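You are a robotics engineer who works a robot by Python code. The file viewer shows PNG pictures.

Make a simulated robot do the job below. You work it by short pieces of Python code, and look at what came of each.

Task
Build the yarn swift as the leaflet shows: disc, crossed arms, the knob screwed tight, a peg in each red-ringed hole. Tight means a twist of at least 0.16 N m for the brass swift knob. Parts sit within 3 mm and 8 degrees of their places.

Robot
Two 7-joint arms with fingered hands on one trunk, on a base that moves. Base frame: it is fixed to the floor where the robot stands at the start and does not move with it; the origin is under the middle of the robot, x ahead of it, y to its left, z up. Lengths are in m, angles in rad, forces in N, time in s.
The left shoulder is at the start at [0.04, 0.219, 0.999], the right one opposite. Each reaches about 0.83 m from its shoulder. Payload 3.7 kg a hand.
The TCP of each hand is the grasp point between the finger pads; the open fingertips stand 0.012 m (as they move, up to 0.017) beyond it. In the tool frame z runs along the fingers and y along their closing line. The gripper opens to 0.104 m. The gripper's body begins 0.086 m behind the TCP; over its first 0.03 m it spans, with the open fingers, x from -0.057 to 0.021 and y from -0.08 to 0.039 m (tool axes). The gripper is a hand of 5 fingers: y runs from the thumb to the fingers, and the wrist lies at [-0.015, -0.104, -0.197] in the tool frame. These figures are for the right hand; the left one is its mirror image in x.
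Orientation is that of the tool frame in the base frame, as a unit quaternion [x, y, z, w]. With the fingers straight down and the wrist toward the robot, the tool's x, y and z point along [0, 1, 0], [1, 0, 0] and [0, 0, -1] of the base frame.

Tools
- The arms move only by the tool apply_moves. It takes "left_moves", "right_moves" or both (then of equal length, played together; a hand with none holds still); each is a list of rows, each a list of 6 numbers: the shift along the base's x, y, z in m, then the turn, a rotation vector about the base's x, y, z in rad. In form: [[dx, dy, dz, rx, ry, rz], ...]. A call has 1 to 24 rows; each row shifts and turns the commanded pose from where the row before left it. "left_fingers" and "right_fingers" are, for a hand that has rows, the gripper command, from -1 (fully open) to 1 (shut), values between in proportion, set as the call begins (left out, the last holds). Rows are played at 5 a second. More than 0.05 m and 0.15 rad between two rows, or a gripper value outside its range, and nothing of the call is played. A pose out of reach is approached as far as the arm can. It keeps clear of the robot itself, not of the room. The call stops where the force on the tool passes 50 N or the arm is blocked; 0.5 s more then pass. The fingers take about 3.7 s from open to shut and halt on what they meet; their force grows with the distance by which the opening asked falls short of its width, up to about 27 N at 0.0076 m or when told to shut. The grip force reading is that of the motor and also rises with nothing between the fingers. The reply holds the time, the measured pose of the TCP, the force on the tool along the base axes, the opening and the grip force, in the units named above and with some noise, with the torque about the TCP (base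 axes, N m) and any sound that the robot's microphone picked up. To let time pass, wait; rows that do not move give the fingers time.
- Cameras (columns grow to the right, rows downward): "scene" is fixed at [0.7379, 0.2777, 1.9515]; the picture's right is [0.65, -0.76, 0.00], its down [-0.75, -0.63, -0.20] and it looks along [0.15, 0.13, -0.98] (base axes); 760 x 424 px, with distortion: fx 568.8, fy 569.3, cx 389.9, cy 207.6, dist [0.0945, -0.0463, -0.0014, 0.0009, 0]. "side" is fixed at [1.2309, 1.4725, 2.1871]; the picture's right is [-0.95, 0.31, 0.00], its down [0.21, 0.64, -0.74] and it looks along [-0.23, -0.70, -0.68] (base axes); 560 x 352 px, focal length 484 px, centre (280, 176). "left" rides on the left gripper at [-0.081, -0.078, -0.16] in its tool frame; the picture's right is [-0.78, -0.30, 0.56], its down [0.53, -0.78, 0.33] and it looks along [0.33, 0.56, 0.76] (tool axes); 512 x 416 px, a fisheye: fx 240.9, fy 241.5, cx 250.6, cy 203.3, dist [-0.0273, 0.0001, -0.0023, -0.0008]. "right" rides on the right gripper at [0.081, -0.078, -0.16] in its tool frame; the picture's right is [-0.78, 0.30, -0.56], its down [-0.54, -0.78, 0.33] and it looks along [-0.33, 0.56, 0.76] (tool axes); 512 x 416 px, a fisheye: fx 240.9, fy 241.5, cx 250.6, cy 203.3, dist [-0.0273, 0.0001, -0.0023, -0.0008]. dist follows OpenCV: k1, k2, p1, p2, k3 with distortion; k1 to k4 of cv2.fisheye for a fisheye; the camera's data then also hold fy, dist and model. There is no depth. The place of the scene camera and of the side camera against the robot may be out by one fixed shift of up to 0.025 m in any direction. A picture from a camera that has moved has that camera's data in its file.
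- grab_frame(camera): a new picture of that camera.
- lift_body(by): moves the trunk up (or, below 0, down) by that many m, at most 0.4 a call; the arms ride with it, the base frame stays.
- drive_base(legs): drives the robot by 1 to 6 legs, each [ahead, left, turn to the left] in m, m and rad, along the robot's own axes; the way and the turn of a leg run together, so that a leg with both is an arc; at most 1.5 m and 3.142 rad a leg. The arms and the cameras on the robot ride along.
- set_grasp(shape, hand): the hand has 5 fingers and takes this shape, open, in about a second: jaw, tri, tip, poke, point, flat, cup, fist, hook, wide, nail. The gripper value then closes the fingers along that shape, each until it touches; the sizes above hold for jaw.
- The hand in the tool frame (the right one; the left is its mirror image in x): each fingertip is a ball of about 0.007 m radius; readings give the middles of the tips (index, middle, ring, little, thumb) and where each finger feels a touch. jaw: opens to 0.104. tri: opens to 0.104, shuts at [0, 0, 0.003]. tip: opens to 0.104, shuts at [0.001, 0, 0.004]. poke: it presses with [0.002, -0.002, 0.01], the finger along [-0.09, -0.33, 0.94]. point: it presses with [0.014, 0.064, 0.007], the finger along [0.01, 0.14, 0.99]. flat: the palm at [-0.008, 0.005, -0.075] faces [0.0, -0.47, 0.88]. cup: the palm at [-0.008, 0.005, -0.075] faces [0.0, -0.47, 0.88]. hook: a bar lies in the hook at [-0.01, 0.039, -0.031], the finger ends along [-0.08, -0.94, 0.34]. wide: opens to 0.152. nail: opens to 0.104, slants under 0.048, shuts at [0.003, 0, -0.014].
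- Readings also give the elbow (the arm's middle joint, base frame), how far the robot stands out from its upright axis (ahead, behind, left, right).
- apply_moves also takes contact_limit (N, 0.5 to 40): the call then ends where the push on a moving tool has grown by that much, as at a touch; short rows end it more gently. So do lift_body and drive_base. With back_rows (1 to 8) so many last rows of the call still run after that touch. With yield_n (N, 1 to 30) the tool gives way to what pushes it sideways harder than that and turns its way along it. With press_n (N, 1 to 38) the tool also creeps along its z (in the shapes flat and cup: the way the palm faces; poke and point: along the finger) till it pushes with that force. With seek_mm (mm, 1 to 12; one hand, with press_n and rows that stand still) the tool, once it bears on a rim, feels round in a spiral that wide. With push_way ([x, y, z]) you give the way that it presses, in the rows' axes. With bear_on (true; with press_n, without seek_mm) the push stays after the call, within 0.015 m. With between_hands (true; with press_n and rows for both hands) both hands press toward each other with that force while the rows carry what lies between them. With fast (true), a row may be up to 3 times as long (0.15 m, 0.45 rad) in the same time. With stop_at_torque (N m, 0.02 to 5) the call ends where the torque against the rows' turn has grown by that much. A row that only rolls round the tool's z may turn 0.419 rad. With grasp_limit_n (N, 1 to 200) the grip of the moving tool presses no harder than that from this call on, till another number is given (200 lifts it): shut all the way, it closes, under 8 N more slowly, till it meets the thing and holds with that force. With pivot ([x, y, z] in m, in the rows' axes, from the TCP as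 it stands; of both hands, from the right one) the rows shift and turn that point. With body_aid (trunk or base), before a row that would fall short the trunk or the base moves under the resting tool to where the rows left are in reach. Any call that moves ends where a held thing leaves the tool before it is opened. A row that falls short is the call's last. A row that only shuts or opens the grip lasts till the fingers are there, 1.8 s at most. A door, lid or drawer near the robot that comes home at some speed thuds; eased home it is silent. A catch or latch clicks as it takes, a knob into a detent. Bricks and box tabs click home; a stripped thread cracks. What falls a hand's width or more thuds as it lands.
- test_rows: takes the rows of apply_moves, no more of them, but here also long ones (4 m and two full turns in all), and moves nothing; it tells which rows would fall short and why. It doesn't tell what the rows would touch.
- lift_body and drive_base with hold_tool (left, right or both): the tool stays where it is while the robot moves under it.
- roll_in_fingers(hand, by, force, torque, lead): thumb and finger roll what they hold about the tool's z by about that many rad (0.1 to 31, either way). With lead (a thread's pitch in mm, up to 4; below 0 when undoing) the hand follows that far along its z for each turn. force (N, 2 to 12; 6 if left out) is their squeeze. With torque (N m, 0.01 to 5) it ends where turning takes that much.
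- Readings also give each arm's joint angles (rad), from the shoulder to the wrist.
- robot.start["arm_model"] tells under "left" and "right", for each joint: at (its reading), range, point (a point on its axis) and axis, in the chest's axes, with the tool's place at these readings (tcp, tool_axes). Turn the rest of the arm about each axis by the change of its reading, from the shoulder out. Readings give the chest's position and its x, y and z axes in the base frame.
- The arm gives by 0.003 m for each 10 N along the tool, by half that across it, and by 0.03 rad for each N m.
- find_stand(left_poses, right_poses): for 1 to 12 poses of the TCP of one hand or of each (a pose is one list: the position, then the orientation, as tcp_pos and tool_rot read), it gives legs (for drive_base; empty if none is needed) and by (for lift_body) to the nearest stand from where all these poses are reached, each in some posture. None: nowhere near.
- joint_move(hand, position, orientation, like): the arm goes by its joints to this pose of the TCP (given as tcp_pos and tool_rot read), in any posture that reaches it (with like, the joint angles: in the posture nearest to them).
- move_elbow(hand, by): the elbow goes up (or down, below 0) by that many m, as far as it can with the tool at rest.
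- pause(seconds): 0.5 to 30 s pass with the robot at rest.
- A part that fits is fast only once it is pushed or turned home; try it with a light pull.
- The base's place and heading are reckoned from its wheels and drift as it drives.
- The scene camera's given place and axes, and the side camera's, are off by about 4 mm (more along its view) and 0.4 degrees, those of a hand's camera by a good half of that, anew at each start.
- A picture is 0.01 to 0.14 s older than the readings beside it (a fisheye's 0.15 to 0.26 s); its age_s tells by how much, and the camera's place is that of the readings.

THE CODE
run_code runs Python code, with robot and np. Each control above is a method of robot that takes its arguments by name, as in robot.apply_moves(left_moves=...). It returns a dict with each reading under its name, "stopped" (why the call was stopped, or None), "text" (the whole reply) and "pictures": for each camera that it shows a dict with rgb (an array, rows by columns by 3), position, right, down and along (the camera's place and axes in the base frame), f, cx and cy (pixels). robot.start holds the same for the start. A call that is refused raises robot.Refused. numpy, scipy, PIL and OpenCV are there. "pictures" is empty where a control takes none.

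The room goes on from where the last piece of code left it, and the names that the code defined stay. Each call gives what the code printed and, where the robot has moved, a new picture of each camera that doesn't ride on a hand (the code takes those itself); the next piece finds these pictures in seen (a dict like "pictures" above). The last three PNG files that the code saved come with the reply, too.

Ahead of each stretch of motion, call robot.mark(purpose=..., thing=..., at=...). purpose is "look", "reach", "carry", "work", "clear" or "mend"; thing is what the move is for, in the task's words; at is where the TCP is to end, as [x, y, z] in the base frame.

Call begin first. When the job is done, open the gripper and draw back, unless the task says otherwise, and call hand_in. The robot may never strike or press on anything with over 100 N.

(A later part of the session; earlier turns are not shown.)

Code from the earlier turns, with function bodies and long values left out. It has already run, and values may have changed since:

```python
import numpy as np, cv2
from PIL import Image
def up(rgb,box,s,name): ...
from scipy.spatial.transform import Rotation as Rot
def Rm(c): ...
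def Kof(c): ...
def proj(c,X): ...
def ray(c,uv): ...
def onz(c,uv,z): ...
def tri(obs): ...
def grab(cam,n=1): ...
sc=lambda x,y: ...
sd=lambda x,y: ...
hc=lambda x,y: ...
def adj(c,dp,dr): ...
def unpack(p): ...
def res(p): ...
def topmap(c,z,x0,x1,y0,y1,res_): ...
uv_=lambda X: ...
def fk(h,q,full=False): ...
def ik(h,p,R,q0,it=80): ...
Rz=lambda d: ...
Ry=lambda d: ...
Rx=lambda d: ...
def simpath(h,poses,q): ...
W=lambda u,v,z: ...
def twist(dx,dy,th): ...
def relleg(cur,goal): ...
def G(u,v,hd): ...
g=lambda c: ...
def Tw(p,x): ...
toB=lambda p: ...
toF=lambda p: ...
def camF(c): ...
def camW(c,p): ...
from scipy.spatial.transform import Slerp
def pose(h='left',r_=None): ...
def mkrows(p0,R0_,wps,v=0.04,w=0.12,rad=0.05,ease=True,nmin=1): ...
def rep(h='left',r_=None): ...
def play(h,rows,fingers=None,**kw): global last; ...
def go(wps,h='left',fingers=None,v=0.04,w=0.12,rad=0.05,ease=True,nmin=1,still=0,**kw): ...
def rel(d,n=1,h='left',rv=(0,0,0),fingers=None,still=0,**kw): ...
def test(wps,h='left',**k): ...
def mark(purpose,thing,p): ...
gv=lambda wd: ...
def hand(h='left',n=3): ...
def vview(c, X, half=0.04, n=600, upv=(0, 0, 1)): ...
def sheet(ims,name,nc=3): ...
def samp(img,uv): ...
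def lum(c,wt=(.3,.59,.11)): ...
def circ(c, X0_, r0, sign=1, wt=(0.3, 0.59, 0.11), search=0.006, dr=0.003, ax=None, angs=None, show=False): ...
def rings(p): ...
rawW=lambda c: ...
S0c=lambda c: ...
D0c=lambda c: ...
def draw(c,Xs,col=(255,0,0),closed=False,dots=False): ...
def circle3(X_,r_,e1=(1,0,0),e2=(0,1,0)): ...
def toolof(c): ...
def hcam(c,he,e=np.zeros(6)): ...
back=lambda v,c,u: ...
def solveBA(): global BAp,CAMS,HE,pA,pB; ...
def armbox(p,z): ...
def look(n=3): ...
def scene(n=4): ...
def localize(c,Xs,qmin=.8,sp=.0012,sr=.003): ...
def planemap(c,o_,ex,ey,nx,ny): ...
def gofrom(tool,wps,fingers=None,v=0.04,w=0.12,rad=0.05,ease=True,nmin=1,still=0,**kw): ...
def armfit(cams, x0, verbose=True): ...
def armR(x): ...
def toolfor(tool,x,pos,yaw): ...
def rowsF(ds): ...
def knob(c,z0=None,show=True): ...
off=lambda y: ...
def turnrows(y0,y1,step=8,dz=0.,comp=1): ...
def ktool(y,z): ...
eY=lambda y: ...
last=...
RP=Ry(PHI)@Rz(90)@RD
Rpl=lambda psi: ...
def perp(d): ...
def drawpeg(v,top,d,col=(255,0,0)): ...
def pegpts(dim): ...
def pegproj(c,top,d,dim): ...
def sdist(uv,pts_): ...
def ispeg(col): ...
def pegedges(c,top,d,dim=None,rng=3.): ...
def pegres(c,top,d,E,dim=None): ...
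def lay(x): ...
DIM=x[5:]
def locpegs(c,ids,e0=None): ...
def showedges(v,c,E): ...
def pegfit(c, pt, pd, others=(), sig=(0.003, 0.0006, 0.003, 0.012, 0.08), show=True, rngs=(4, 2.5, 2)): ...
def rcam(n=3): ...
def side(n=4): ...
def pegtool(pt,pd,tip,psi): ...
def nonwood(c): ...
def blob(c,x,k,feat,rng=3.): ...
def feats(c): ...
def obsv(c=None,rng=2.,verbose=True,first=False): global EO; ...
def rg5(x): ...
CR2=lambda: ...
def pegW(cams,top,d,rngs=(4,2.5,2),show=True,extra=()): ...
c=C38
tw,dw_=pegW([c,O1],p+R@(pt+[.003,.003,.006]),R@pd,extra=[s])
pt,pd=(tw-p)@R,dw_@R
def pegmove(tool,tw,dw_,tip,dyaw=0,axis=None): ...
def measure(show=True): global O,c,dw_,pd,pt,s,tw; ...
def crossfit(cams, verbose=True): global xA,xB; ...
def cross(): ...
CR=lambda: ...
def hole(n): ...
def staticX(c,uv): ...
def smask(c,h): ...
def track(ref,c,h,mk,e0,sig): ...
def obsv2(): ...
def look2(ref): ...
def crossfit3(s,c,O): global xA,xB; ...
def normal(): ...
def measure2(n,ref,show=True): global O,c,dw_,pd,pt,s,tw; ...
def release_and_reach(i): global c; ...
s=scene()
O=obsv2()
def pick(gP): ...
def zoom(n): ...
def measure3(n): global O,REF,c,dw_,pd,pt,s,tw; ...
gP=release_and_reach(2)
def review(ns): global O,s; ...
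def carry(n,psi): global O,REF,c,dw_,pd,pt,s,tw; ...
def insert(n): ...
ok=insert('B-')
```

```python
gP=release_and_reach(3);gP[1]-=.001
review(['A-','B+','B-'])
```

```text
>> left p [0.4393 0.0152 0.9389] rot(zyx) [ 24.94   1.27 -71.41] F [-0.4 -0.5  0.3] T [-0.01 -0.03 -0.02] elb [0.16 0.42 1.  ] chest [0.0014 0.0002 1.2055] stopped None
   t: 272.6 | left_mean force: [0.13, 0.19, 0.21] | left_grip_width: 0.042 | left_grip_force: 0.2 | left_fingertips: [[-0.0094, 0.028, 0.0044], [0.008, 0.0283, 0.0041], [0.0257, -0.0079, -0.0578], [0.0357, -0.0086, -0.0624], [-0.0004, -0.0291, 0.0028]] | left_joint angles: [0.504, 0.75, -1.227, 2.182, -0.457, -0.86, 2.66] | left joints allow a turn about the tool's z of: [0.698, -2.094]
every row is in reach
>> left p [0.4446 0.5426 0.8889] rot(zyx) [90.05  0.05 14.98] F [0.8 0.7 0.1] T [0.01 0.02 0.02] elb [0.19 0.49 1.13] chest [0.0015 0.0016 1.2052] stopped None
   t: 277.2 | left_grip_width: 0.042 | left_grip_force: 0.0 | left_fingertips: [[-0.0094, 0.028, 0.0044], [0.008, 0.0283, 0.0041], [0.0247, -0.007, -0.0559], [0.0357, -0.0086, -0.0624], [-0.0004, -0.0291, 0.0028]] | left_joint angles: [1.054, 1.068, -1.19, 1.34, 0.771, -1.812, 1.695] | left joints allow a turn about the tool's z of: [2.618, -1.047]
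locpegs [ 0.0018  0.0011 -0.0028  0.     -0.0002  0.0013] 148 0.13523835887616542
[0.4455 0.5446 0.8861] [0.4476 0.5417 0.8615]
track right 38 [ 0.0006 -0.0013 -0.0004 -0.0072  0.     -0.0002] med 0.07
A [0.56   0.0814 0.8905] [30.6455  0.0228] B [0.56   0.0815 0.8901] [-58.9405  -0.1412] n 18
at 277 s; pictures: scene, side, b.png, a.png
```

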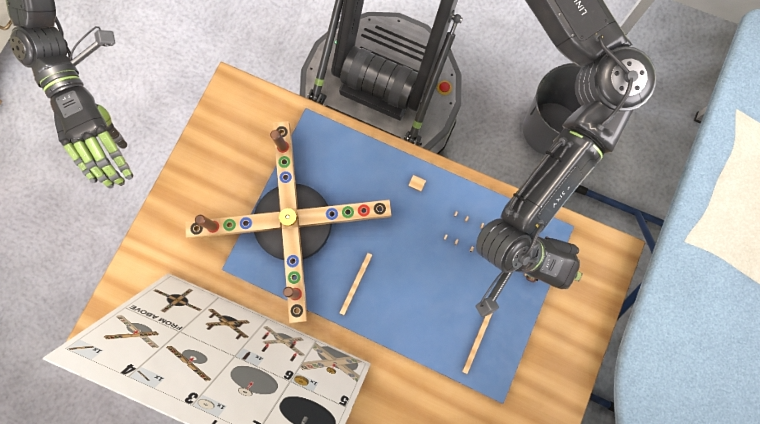

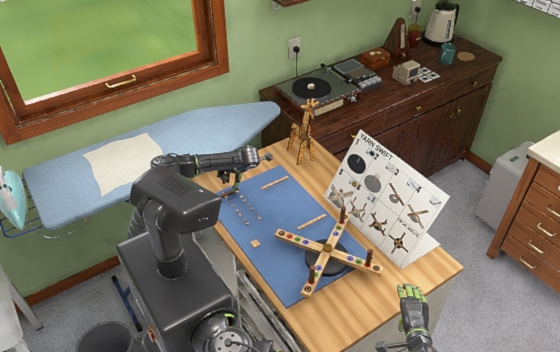

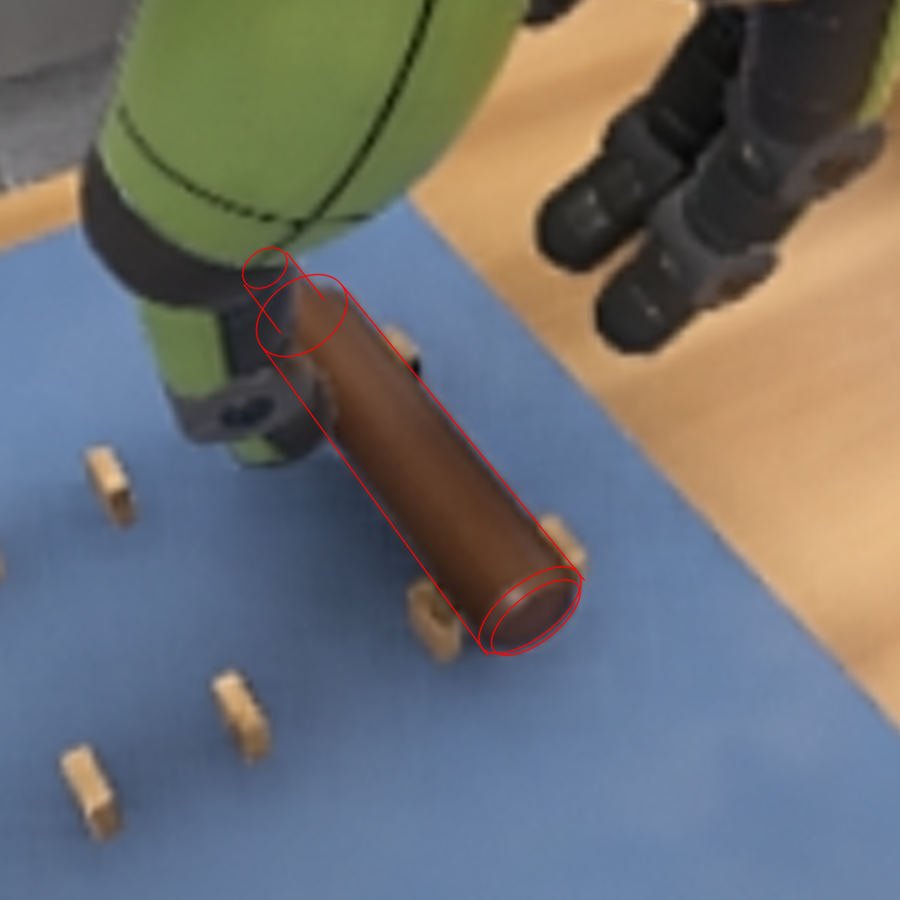

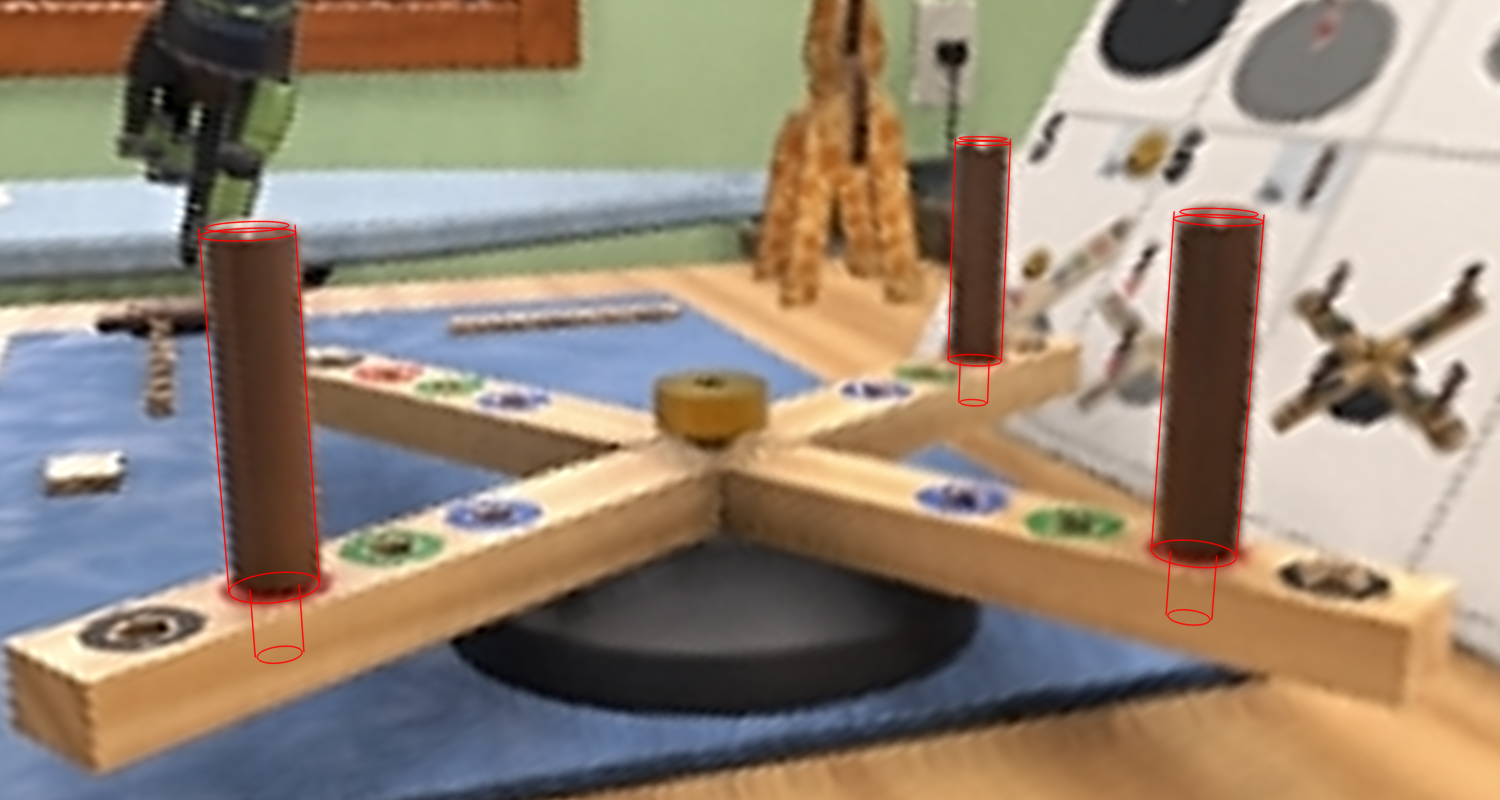

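```python
pick(gP+[-.002,0,-.0008])
carry('A+',-70)
```

```text
>> left p [0.4418 0.5377 0.8619] rot(zyx) [90.01 -0.44 15.13] F [-0.2 -0.3 -0.2] T [ 0.01 -0.03  0.02] elb [0.19 0.48 1.12] chest [0.0014 0.0015 1.2052] stopped None
   t: 279.5 | left_grip_width: 0.0291 | left_grip_force: 0.0 | left_fingertips: [[-0.0082, 0.0226, 0.0039], [0.0077, 0.022, 0.0038], [0.025, -0.0068, -0.054], [0.037, -0.0079, -0.0618], [-0.0005, -0.0227, 0.0034]] | left_touch: [[-0.0124, 0.0224, 0.0115], -, -, -, -] | left_joint angles: [1.009, 1.04, -1.199, 1.318, 0.752, -1.775, 1.73] | left joints allow a turn about the tool's z of: [2.618, -0.873]
locpegs [ 0.0011  0.0026 -0.0036  0.      0.0001 -0.0001] 131 0.11067636755791455
[0.4435 0.5406 0.8587]
>> left p [0.4422 0.5379 0.8624] rot(zyx) [90.01 -0.44 15.13] F [-0.7  1.1  1.6] T [ 0.01 -0.02 -0.01] elb [0.19 0.48 1.12] chest [0.0014 0.0015 1.2052] stopped None
   t: 281.4 | left_mean force: [0.11, -0.45, 0.8] | left_grip_width: 0.0113 | left_grip_force: 12.1 | left_fingertips: [[-0.0078, 0.0114, 0.0038], [0.0087, 0.0106, 0.0044], [0.025, -0.0077, -0.0628], [0.036, -0.0076, -0.0673], [0.0, -0.015, 0.0026]] | left_touch: [[-0.0081, 0.0073, 0.0053], [0.0083, 0.0065, 0.0068], -, -, [0.0004, -0.0105, 0.0042]] | left_joint angles: [1.011, 1.04, -1.199, 1.316, 0.752, -1.775, 1.728] | left joints allow a turn about the tool's z of: [2.618, -0.873]
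every row is in reach
>> left p [0.4907 0.2072 0.9661] rot(zyx) [ 20.08   1.44 -71.47] F [-0.3  0.6  0.9] T [0.01 0.03 0.  ] elb [0.09 0.51 1.09] chest [0.0009 0.0025 1.2054] stopped None
   t: 286.5 | left_grip_width: 0.0108 | left_grip_force: 11.6 | left_fingertips: [[-0.0091, 0.0108, 0.0038], [0.0087, 0.0106, 0.0044], [0.0245, -0.004, -0.0658], [0.0373, -0.0064, -0.0718], [0.0, -0.015, 0.0026]] | left_touch: [[-0.009, 0.0066, 0.0049], [0.0074, 0.0055, 0.0052], -, -, [0.0, -0.0097, 0.0037]] | left_joint angles: [0.29, 1.211, -0.73, 1.99, 0.026, -0.117, 2.468] | left joints allow a turn about the tool's z of: [6.283, -3.142]
track right 38 [ 0.0004 -0.0013 -0.0005 -0.007   0.0004 -0.0007] med 0.06
A [0.56   0.0814 0.8907] [30.6413  0.1039] B [0.56   0.0815 0.8901] [-58.9385  -0.146 ] n 17
loc n 11 e [-0.0006  0.0029 -0.0003 -0.0019  0.0018  0.0014] rms 0.0776505188628906
peg top [0.4916 0.2029 0.9964] dir [ 0.0225 -0.0255 -0.9994] tip [0.4936 0.2006 0.9057] bias [0.4106 0.0751] n [90, 91] med 0.17
[-0.0312 -0.003  -0.0023] [0.9372 0.0405 0.3463] [0.4886 0.2019 0.891 ] tip-hole mm [ 5.0014 -1.263  14.6805]
at 286 s; pictures: scene, side, b.png, a.png
```

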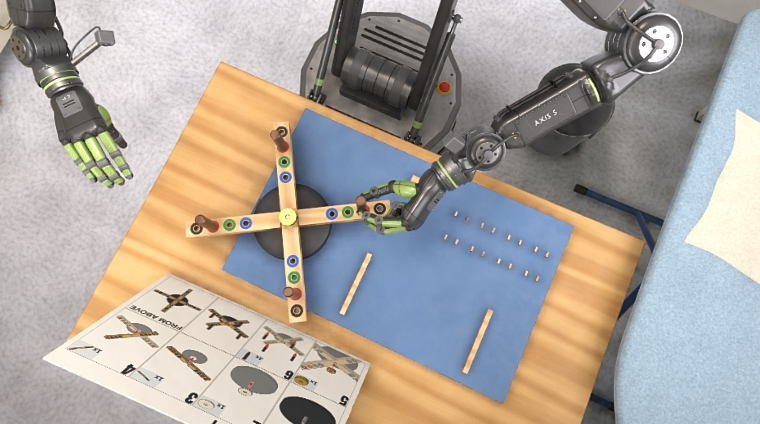

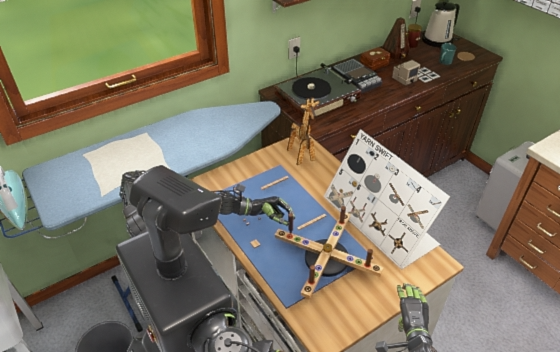

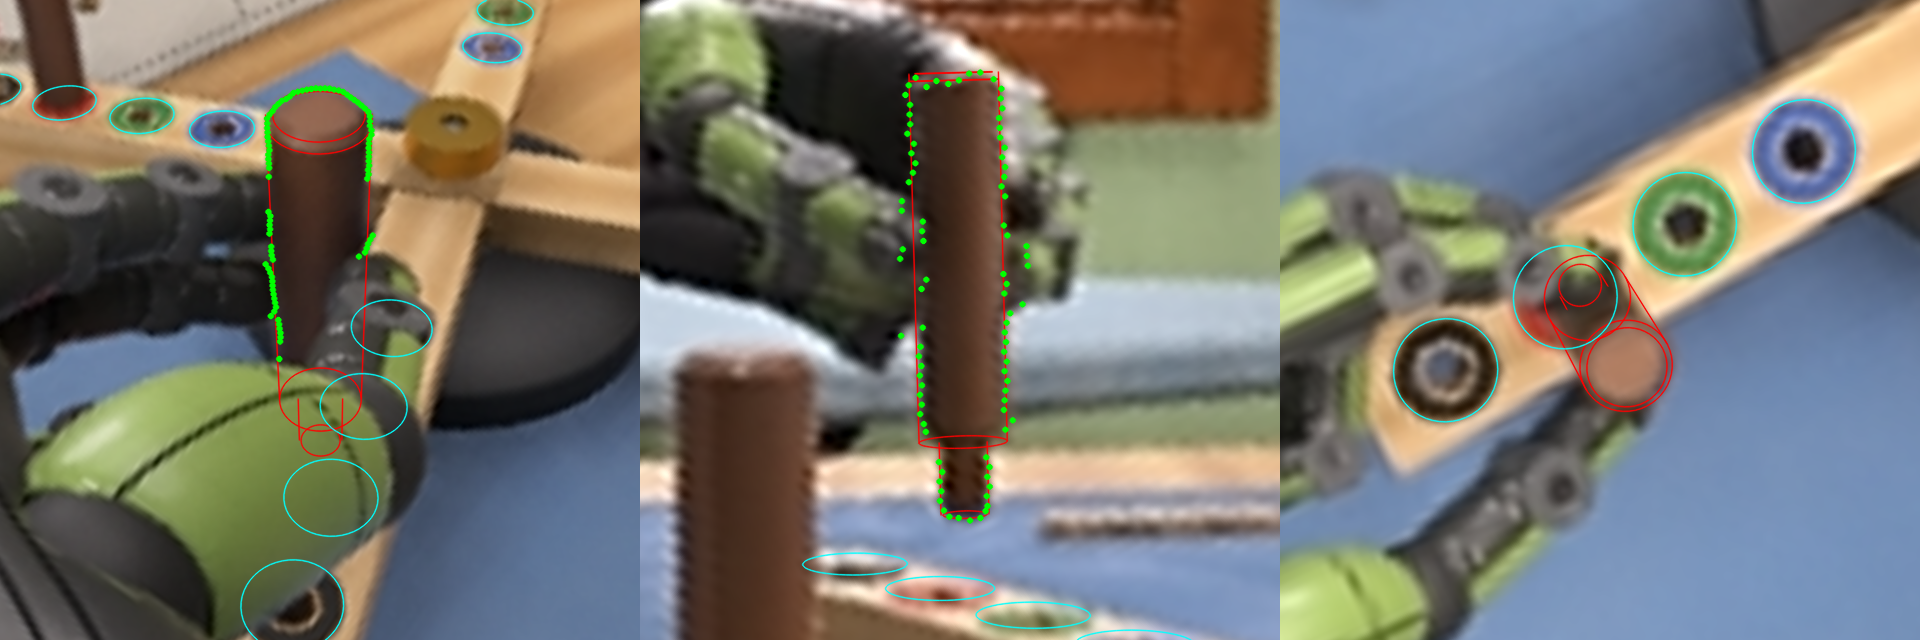

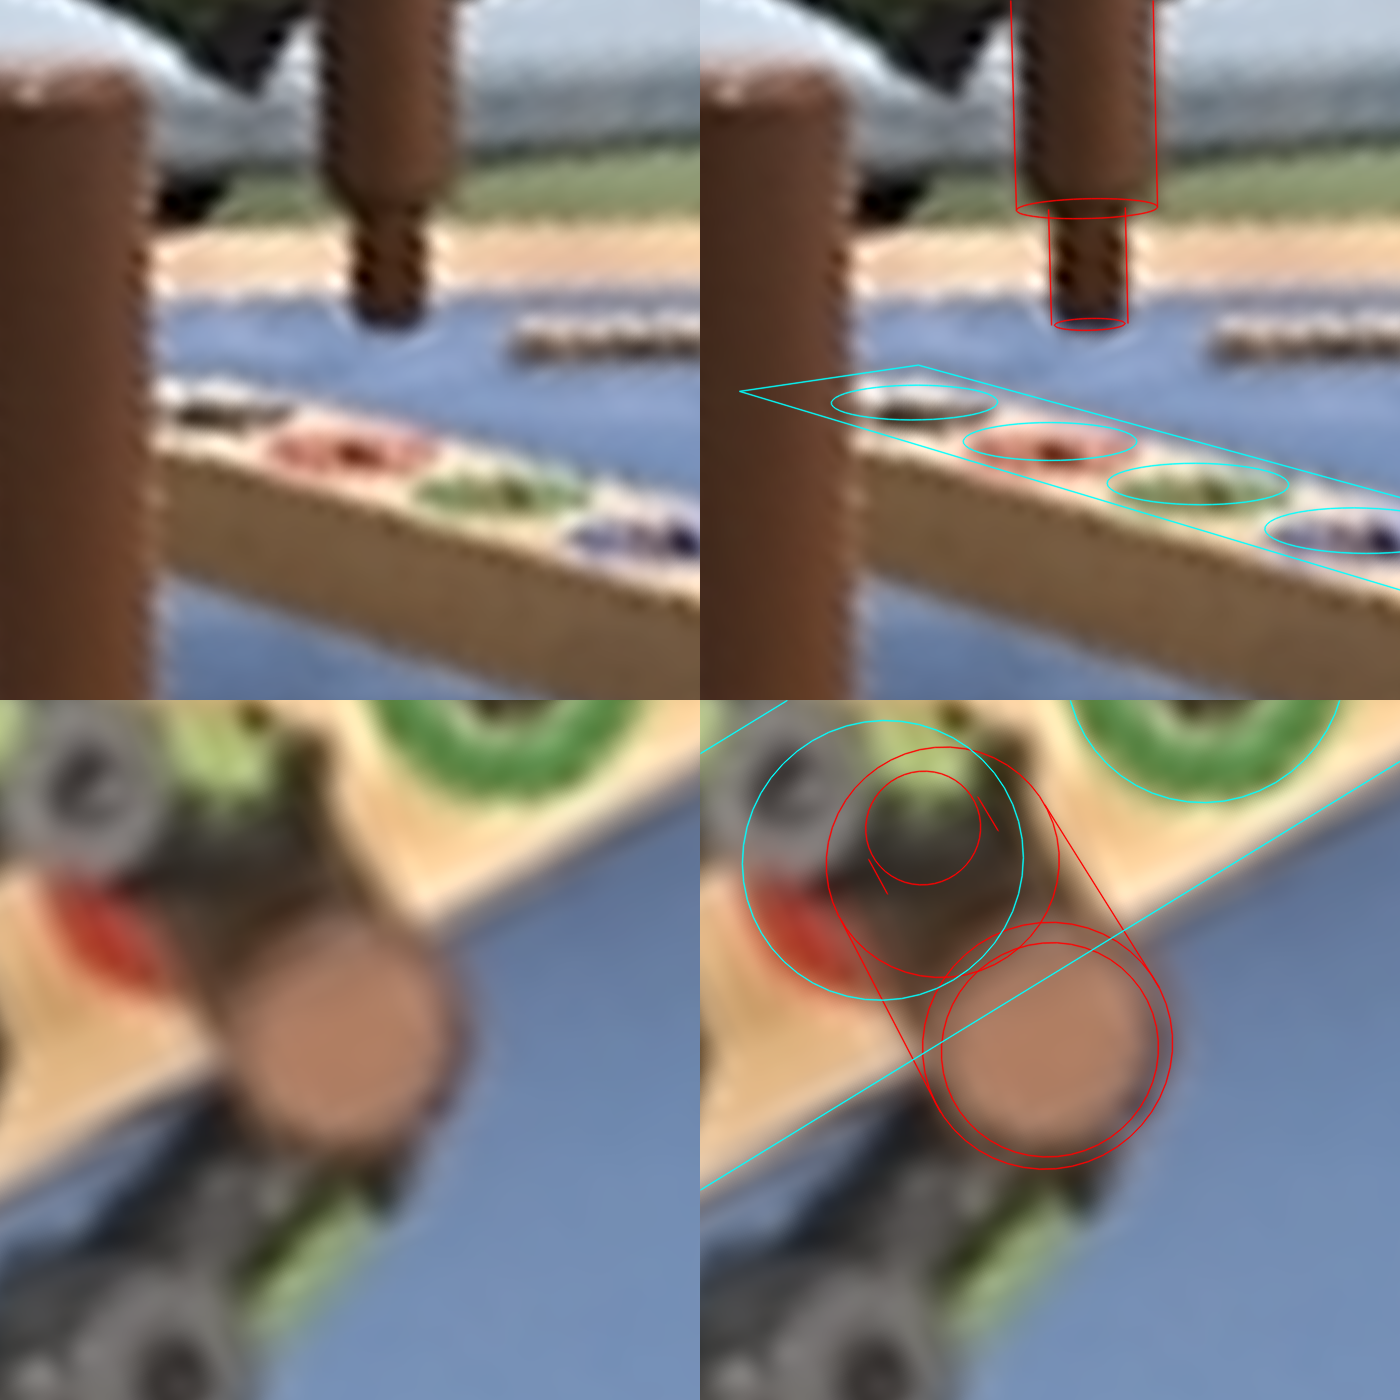

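```python
gofrom(c['tool'],[pegmove(c['tool'],tw,dw_,hole('A+')+[0.0002,0,.003])],v=.006,w=.03,still=1)
measure3('A+')
```

```text
>> left p [0.4868 0.2057 0.9553] rot(zyx) [ 20.13   1.95 -69.71] F [ 0.2  0.  -0.6] T [ 0.03 -0.02  0.04] elb [0.09 0.51 1.09] chest [0.0011 0.0024 1.2054] stopped None
   t: 287.7 | left_grip_width: 0.0115 | left_grip_force: 12.2 | left_fingertips: [[-0.0075, 0.0112, 0.0043], [0.0087, 0.0106, 0.0044], [0.0245, -0.004, -0.0658], [0.0373, -0.0064, -0.0718], [0.001, -0.0148, 0.0028]] | left_touch: [[-0.0083, 0.0067, 0.0045], [0.0084, 0.0057, 0.0062], -, -, [-0.0006, -0.0097, 0.004]] | left_joint angles: [0.291, 1.211, -0.754, 1.995, 0.023, -0.138, 2.45] | left joints allow a turn about the tool's z of: [6.283, -3.142]
track right 38 [ 0.0003 -0.0015 -0.0004 -0.0071  0.0003 -0.001 ] med 0.06
A [0.5599 0.0814 0.8902] [30.7221 -0.2397] B [0.56   0.0815 0.8899] [-58.9421  -0.1728] n 17
loc n 10 e [-0.0006  0.0036 -0.0018 -0.0032 -0.0018  0.0023] rms 0.10340076450667529
peg top [0.4866 0.2015 0.9833] dir [ 0.0159 -0.001  -0.9999] tip [0.488  0.2014 0.8926] bias [0.4563 0.1319] n [86, 92] med 0.15
[-0.031  -0.0035 -0.003 ] [0.9357 0.0477 0.3495] [0.4884 0.2017 0.8896] tip-hole mm [-0.3325 -0.3421  2.9768]
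at 288 s; pictures: scene, side, b.png, a.png
```

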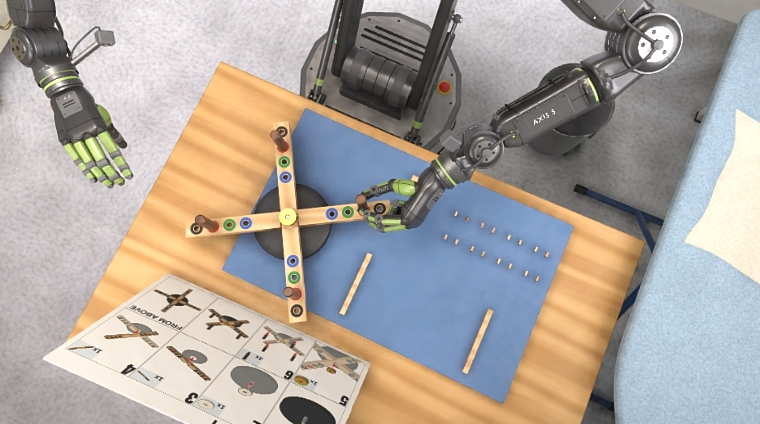

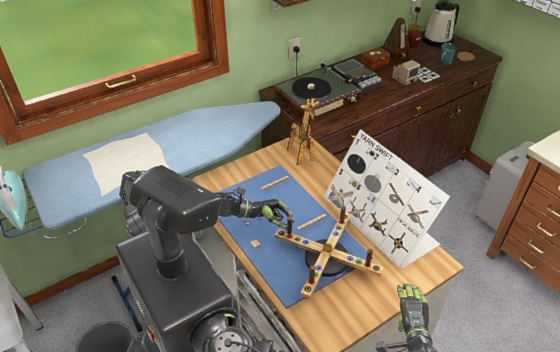

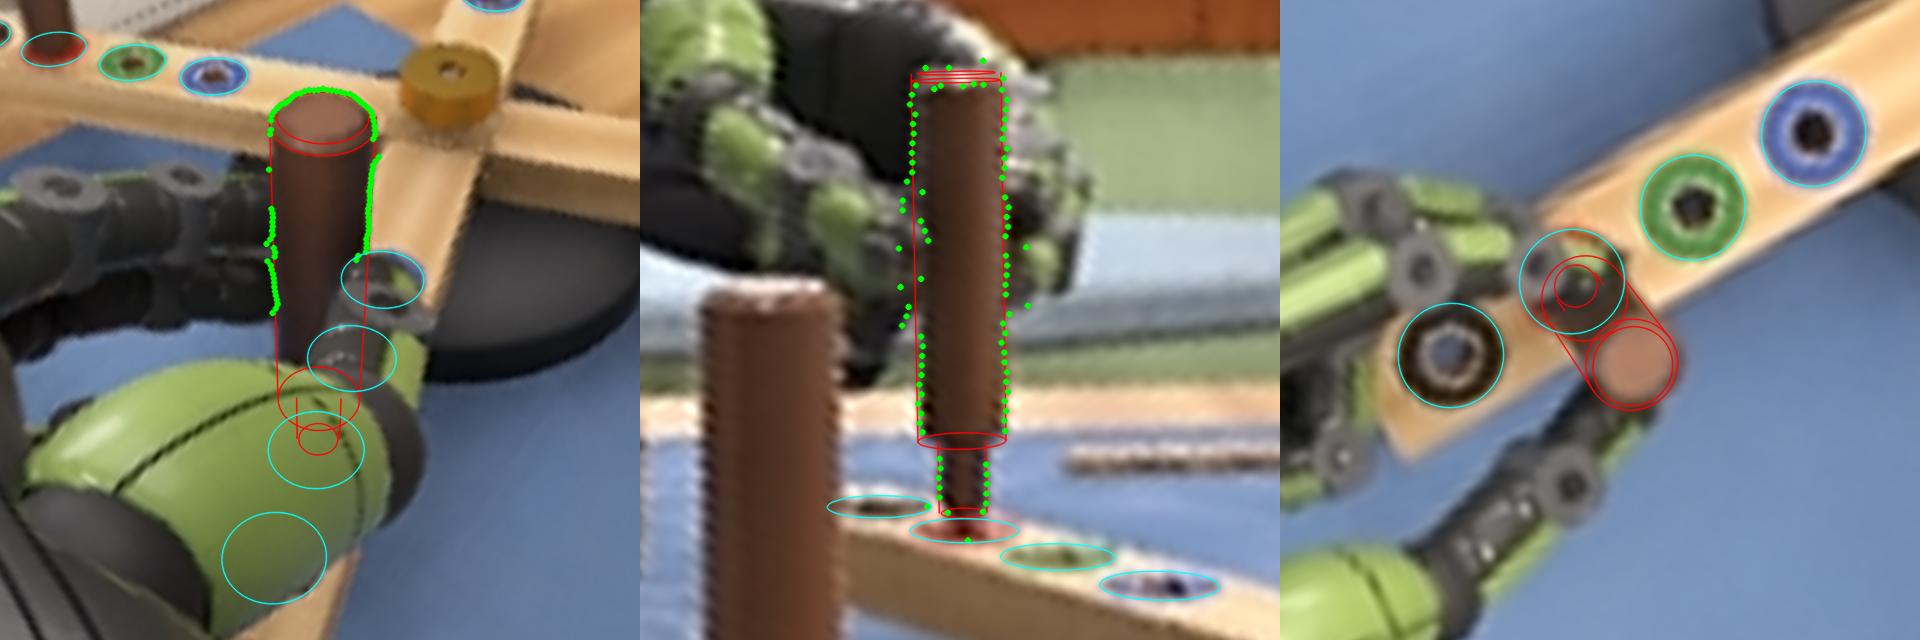

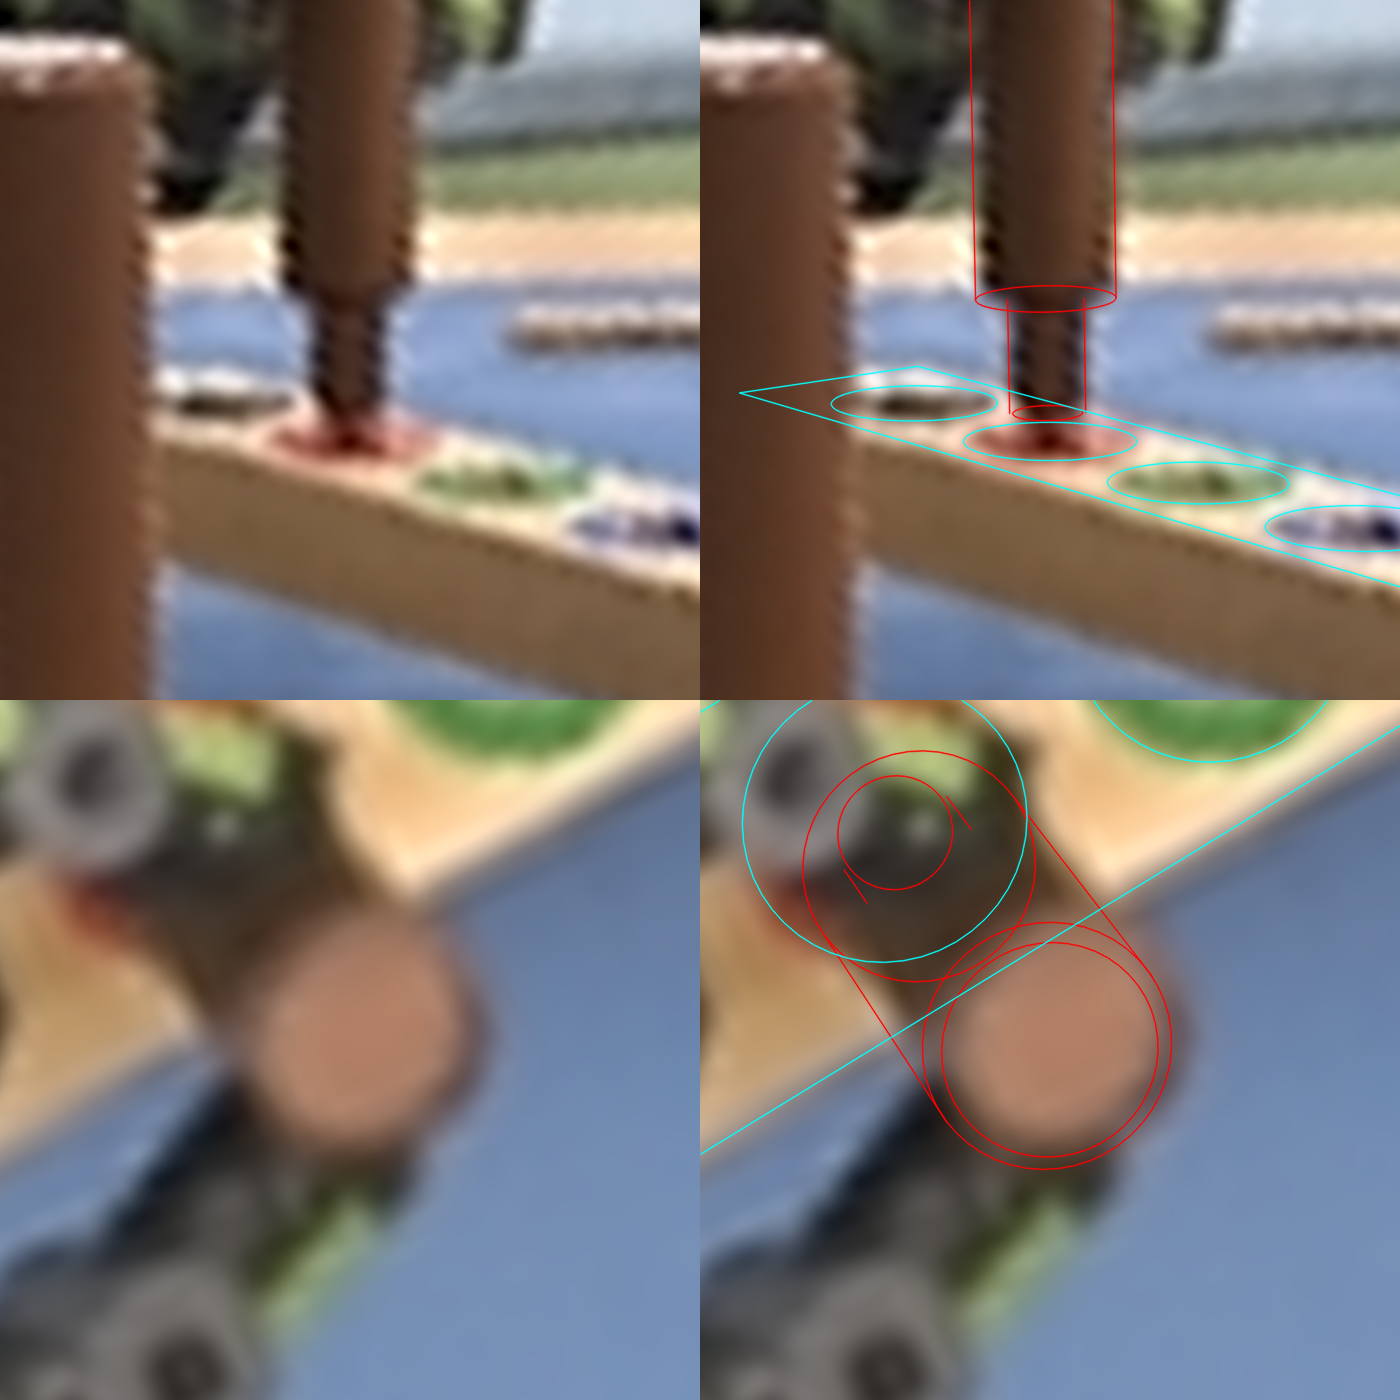

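```python
ok=insert('A+');print(ok)
```

```text
>> left p [0.4864 0.206  0.9448] rot(zyx) [ 20.24   1.97 -69.83] F [-0.7  0.7 -0.4] T [ 0.02 -0.03  0.03] elb [0.09 0.51 1.08] chest [0.0009 0.0023 1.2053] stopped None
   t: 289.5 | left_grip_width: 0.0113 | left_grip_force: 12.0 | left_fingertips: [[-0.0093, 0.0106, 0.0038], [0.0087, 0.0106, 0.0044], [0.0245, -0.004, -0.0658], [0.0373, -0.0064, -0.0718], [0.001, -0.0148, 0.0028]] | left_touch: [[-0.008, 0.0068, 0.0049], [0.0085, 0.0067, 0.0058], -, -, [-0.0003, -0.0095, 0.004]] | left_joint angles: [0.265, 1.187, -0.74, 1.969, 0.007, -0.12, 2.44] | left joints allow a turn about the tool's z of: [6.283, -3.142]
track right 38 [ 0.0004 -0.0013 -0.0005 -0.007   0.0002 -0.001 ] med 0.06
track left 59 [ 0.0003  0.0036 -0.0017 -0.0016 -0.0011  0.0019] med 0.04
A [0.5601 0.0816 0.8905] [29.5671 -0.1015] B [0.5601 0.0816 0.89  ] [-59.3623  -0.3372] n 26
peg top [0.4873 0.2019 0.9734] dir [ 0.0191 -0.0031 -0.9998] tip [0.4891 0.2016 0.8826] bias [0.4755 0.1837] n [96, 80] med 0.2
in hand [-0.0309 -0.0036 -0.003 ] [0.9345 0.0502 0.3523] tool [0.487  0.2101 0.9433]
hole [0.491  0.2034 0.8902] normal [0.0042 0.0044 1.    ] depth mm 7.6 lateral mm [-2.  -1.7  0. ] angle 1.3
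>> left p [0.4843 0.2068 0.9356] rot(zyx) [ 20.24   1.97 -69.83] F [0.3 0.4 0.6] T [-0.02  0.01 -0.03] elb [0.09 0.5  1.08] chest [0.0009 0.0023 1.2054] stopped None
   t: 290.9 | left_grip_width: 0.0114 | left_grip_force: 11.7 | left_fingertips: [[-0.0093, 0.0106, 0.0038], [0.0094, 0.0119, 0.0041], [0.0245, -0.004, -0.0658], [0.0373, -0.0064, -0.0718], [0.0015, -0.015, 0.0021]] | left_touch: [[-0.0084, 0.0061, 0.0039], [0.0077, 0.0068, 0.006], -, -, [0.0004, -0.0106, 0.0039]] | left_joint angles: [0.227, 1.164, -0.714, 1.953, -0.01, -0.11, 2.429] | left joints allow a turn about the tool's z of: [6.283, -3.142]
track right 37 [ 0.0003 -0.0014 -0.0005 -0.0069  0.0002 -0.0012] med 0.05
track left 58 [ 0.001   0.0025 -0.0014 -0.0027 -0.0004  0.002 ] med 0.05
A [0.5599 0.0819 0.8901] [30.3088 -1.2791] B [0.56   0.0819 0.8901] [-58.8566  -0.0811] n 26
peg top [0.4849 0.2014 0.9638] dir [ 0.0584  0.0061 -0.9983] tip [0.4902 0.202  0.8731] bias [0.4085 0.2252] n [83, 73] med 0.22
in hand [-0.0307 -0.0045 -0.0031] [0.9301 0.0913 0.3559] tool [0.4855 0.2098 0.9337]
hole [0.4893 0.2028 0.887 ] normal [-0.0103  0.0198  0.9998] depth mm 13.9 lateral mm [ 0.1 -0.9  0. ] angle 3.1
False
at 291 s; pictures: scene, side, b.png
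```

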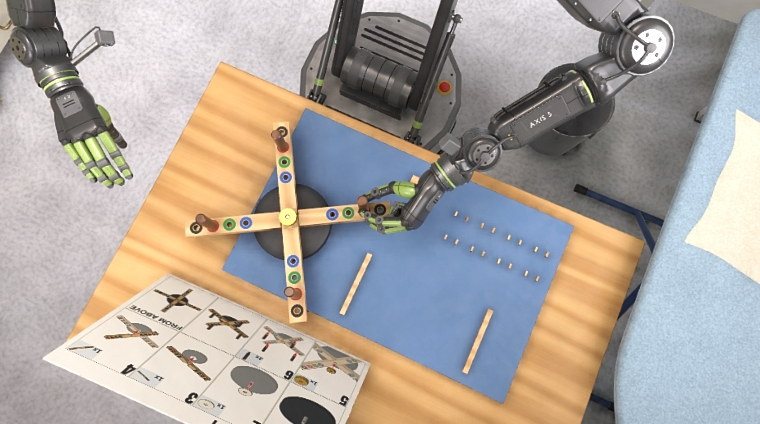

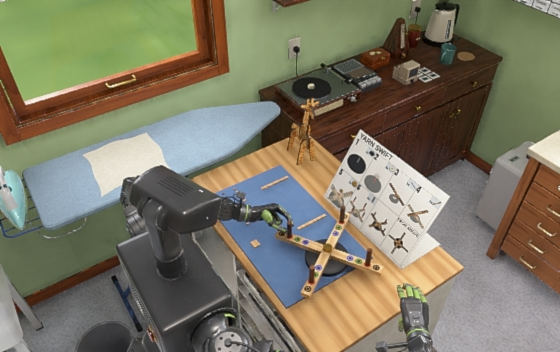

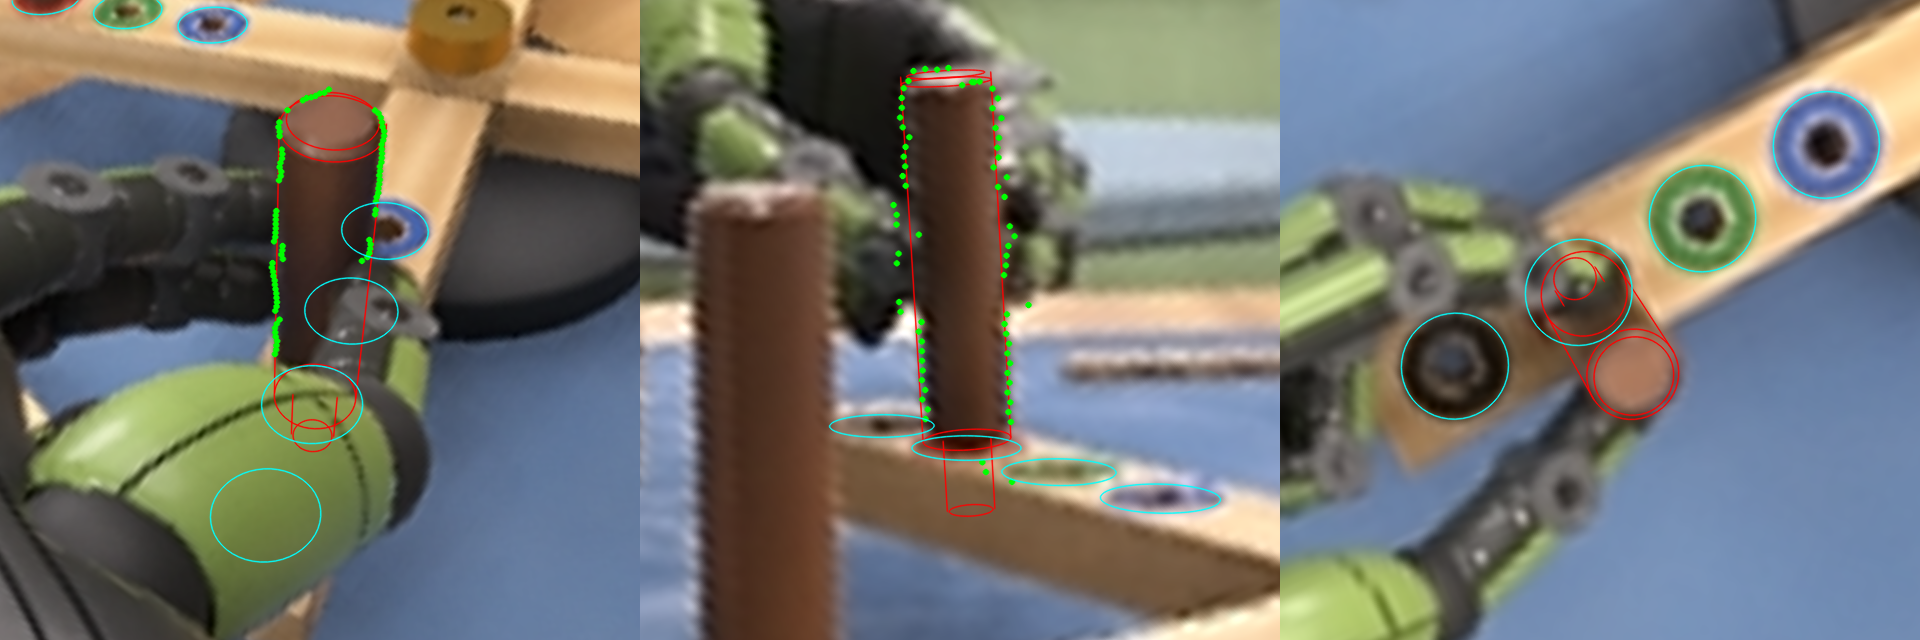

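```python
p,R=pose();mark('clear','peg',p+[-.03,.13,.13]);rel([0,0,0],1,fingers=gv(0.05),still=1)
measure2('A+',REF);print((tw-hole('A+'))@normal())
review(['A-','B+','B-','A+'])
```

```text
>> left p [0.4844 0.2067 0.9355] rot(zyx) [ 20.24   1.97 -69.83] F [ 0.1  1.4 -0.4] T [-0.03  0.    0.  ] elb [0.09 0.51 1.08] chest [0.0009 0.0023 1.2054] stopped None
   t: 292.6 | left_mean force: [0.24, -0.17, 0.05] | left_grip_width: 0.0499 | left_grip_force: 0.0 | left_fingertips: [[-0.0091, 0.0318, 0.0037], [0.0085, 0.0311, 0.004], [0.0251, -0.0068, -0.0557], [0.0379, -0.0094, -0.0619], [-0.0004, -0.0323, 0.0028]] | left_joint angles: [0.227, 1.162, -0.714, 1.953, -0.01, -0.11, 2.429] | left joints allow a turn about the tool's z of: [6.283, -3.142]
track right 38 [ 0.0003 -0.0014 -0.0003 -0.0072  0.0005 -0.0011] med 0.05
track left 58 [ 0.0006  0.0024 -0.0021 -0.0023 -0.0006  0.0018] med 0.05
A [0.5602 0.0818 0.8911] [30.7824  0.3739] B [0.5602 0.0818 0.89  ] [-58.5999  -0.2287] n 27
peg top [0.4879 0.2013 0.9643] dir [-0.0014  0.0008 -1.    ] tip [0.4878 0.2014 0.8734] bias [0.1577 0.1965] n [120, 78] med 0.2
in hand [-0.0325 -0.0014 -0.0027] [0.9389 0.0329 0.3426] tool [0.4852 0.2095 0.9328]
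hole [0.4886 0.2021 0.892 ] normal [ 0.0068 -0.0035  1.    ] depth mm 18.5 lateral mm [-0.8 -0.8  0. ] angle 0.3
0.0722642053533384
track right 38 [ 0.0003 -0.0014 -0.0004 -0.0072  0.0004 -0.0011] med 0.05
A [0.5603 0.0819 0.8914] [30.7648  0.4853] B [0.5602 0.0818 0.8901] [-58.5876  -0.1827] n 19
at 293 s; pictures: scene, side, b.png, a.png
```

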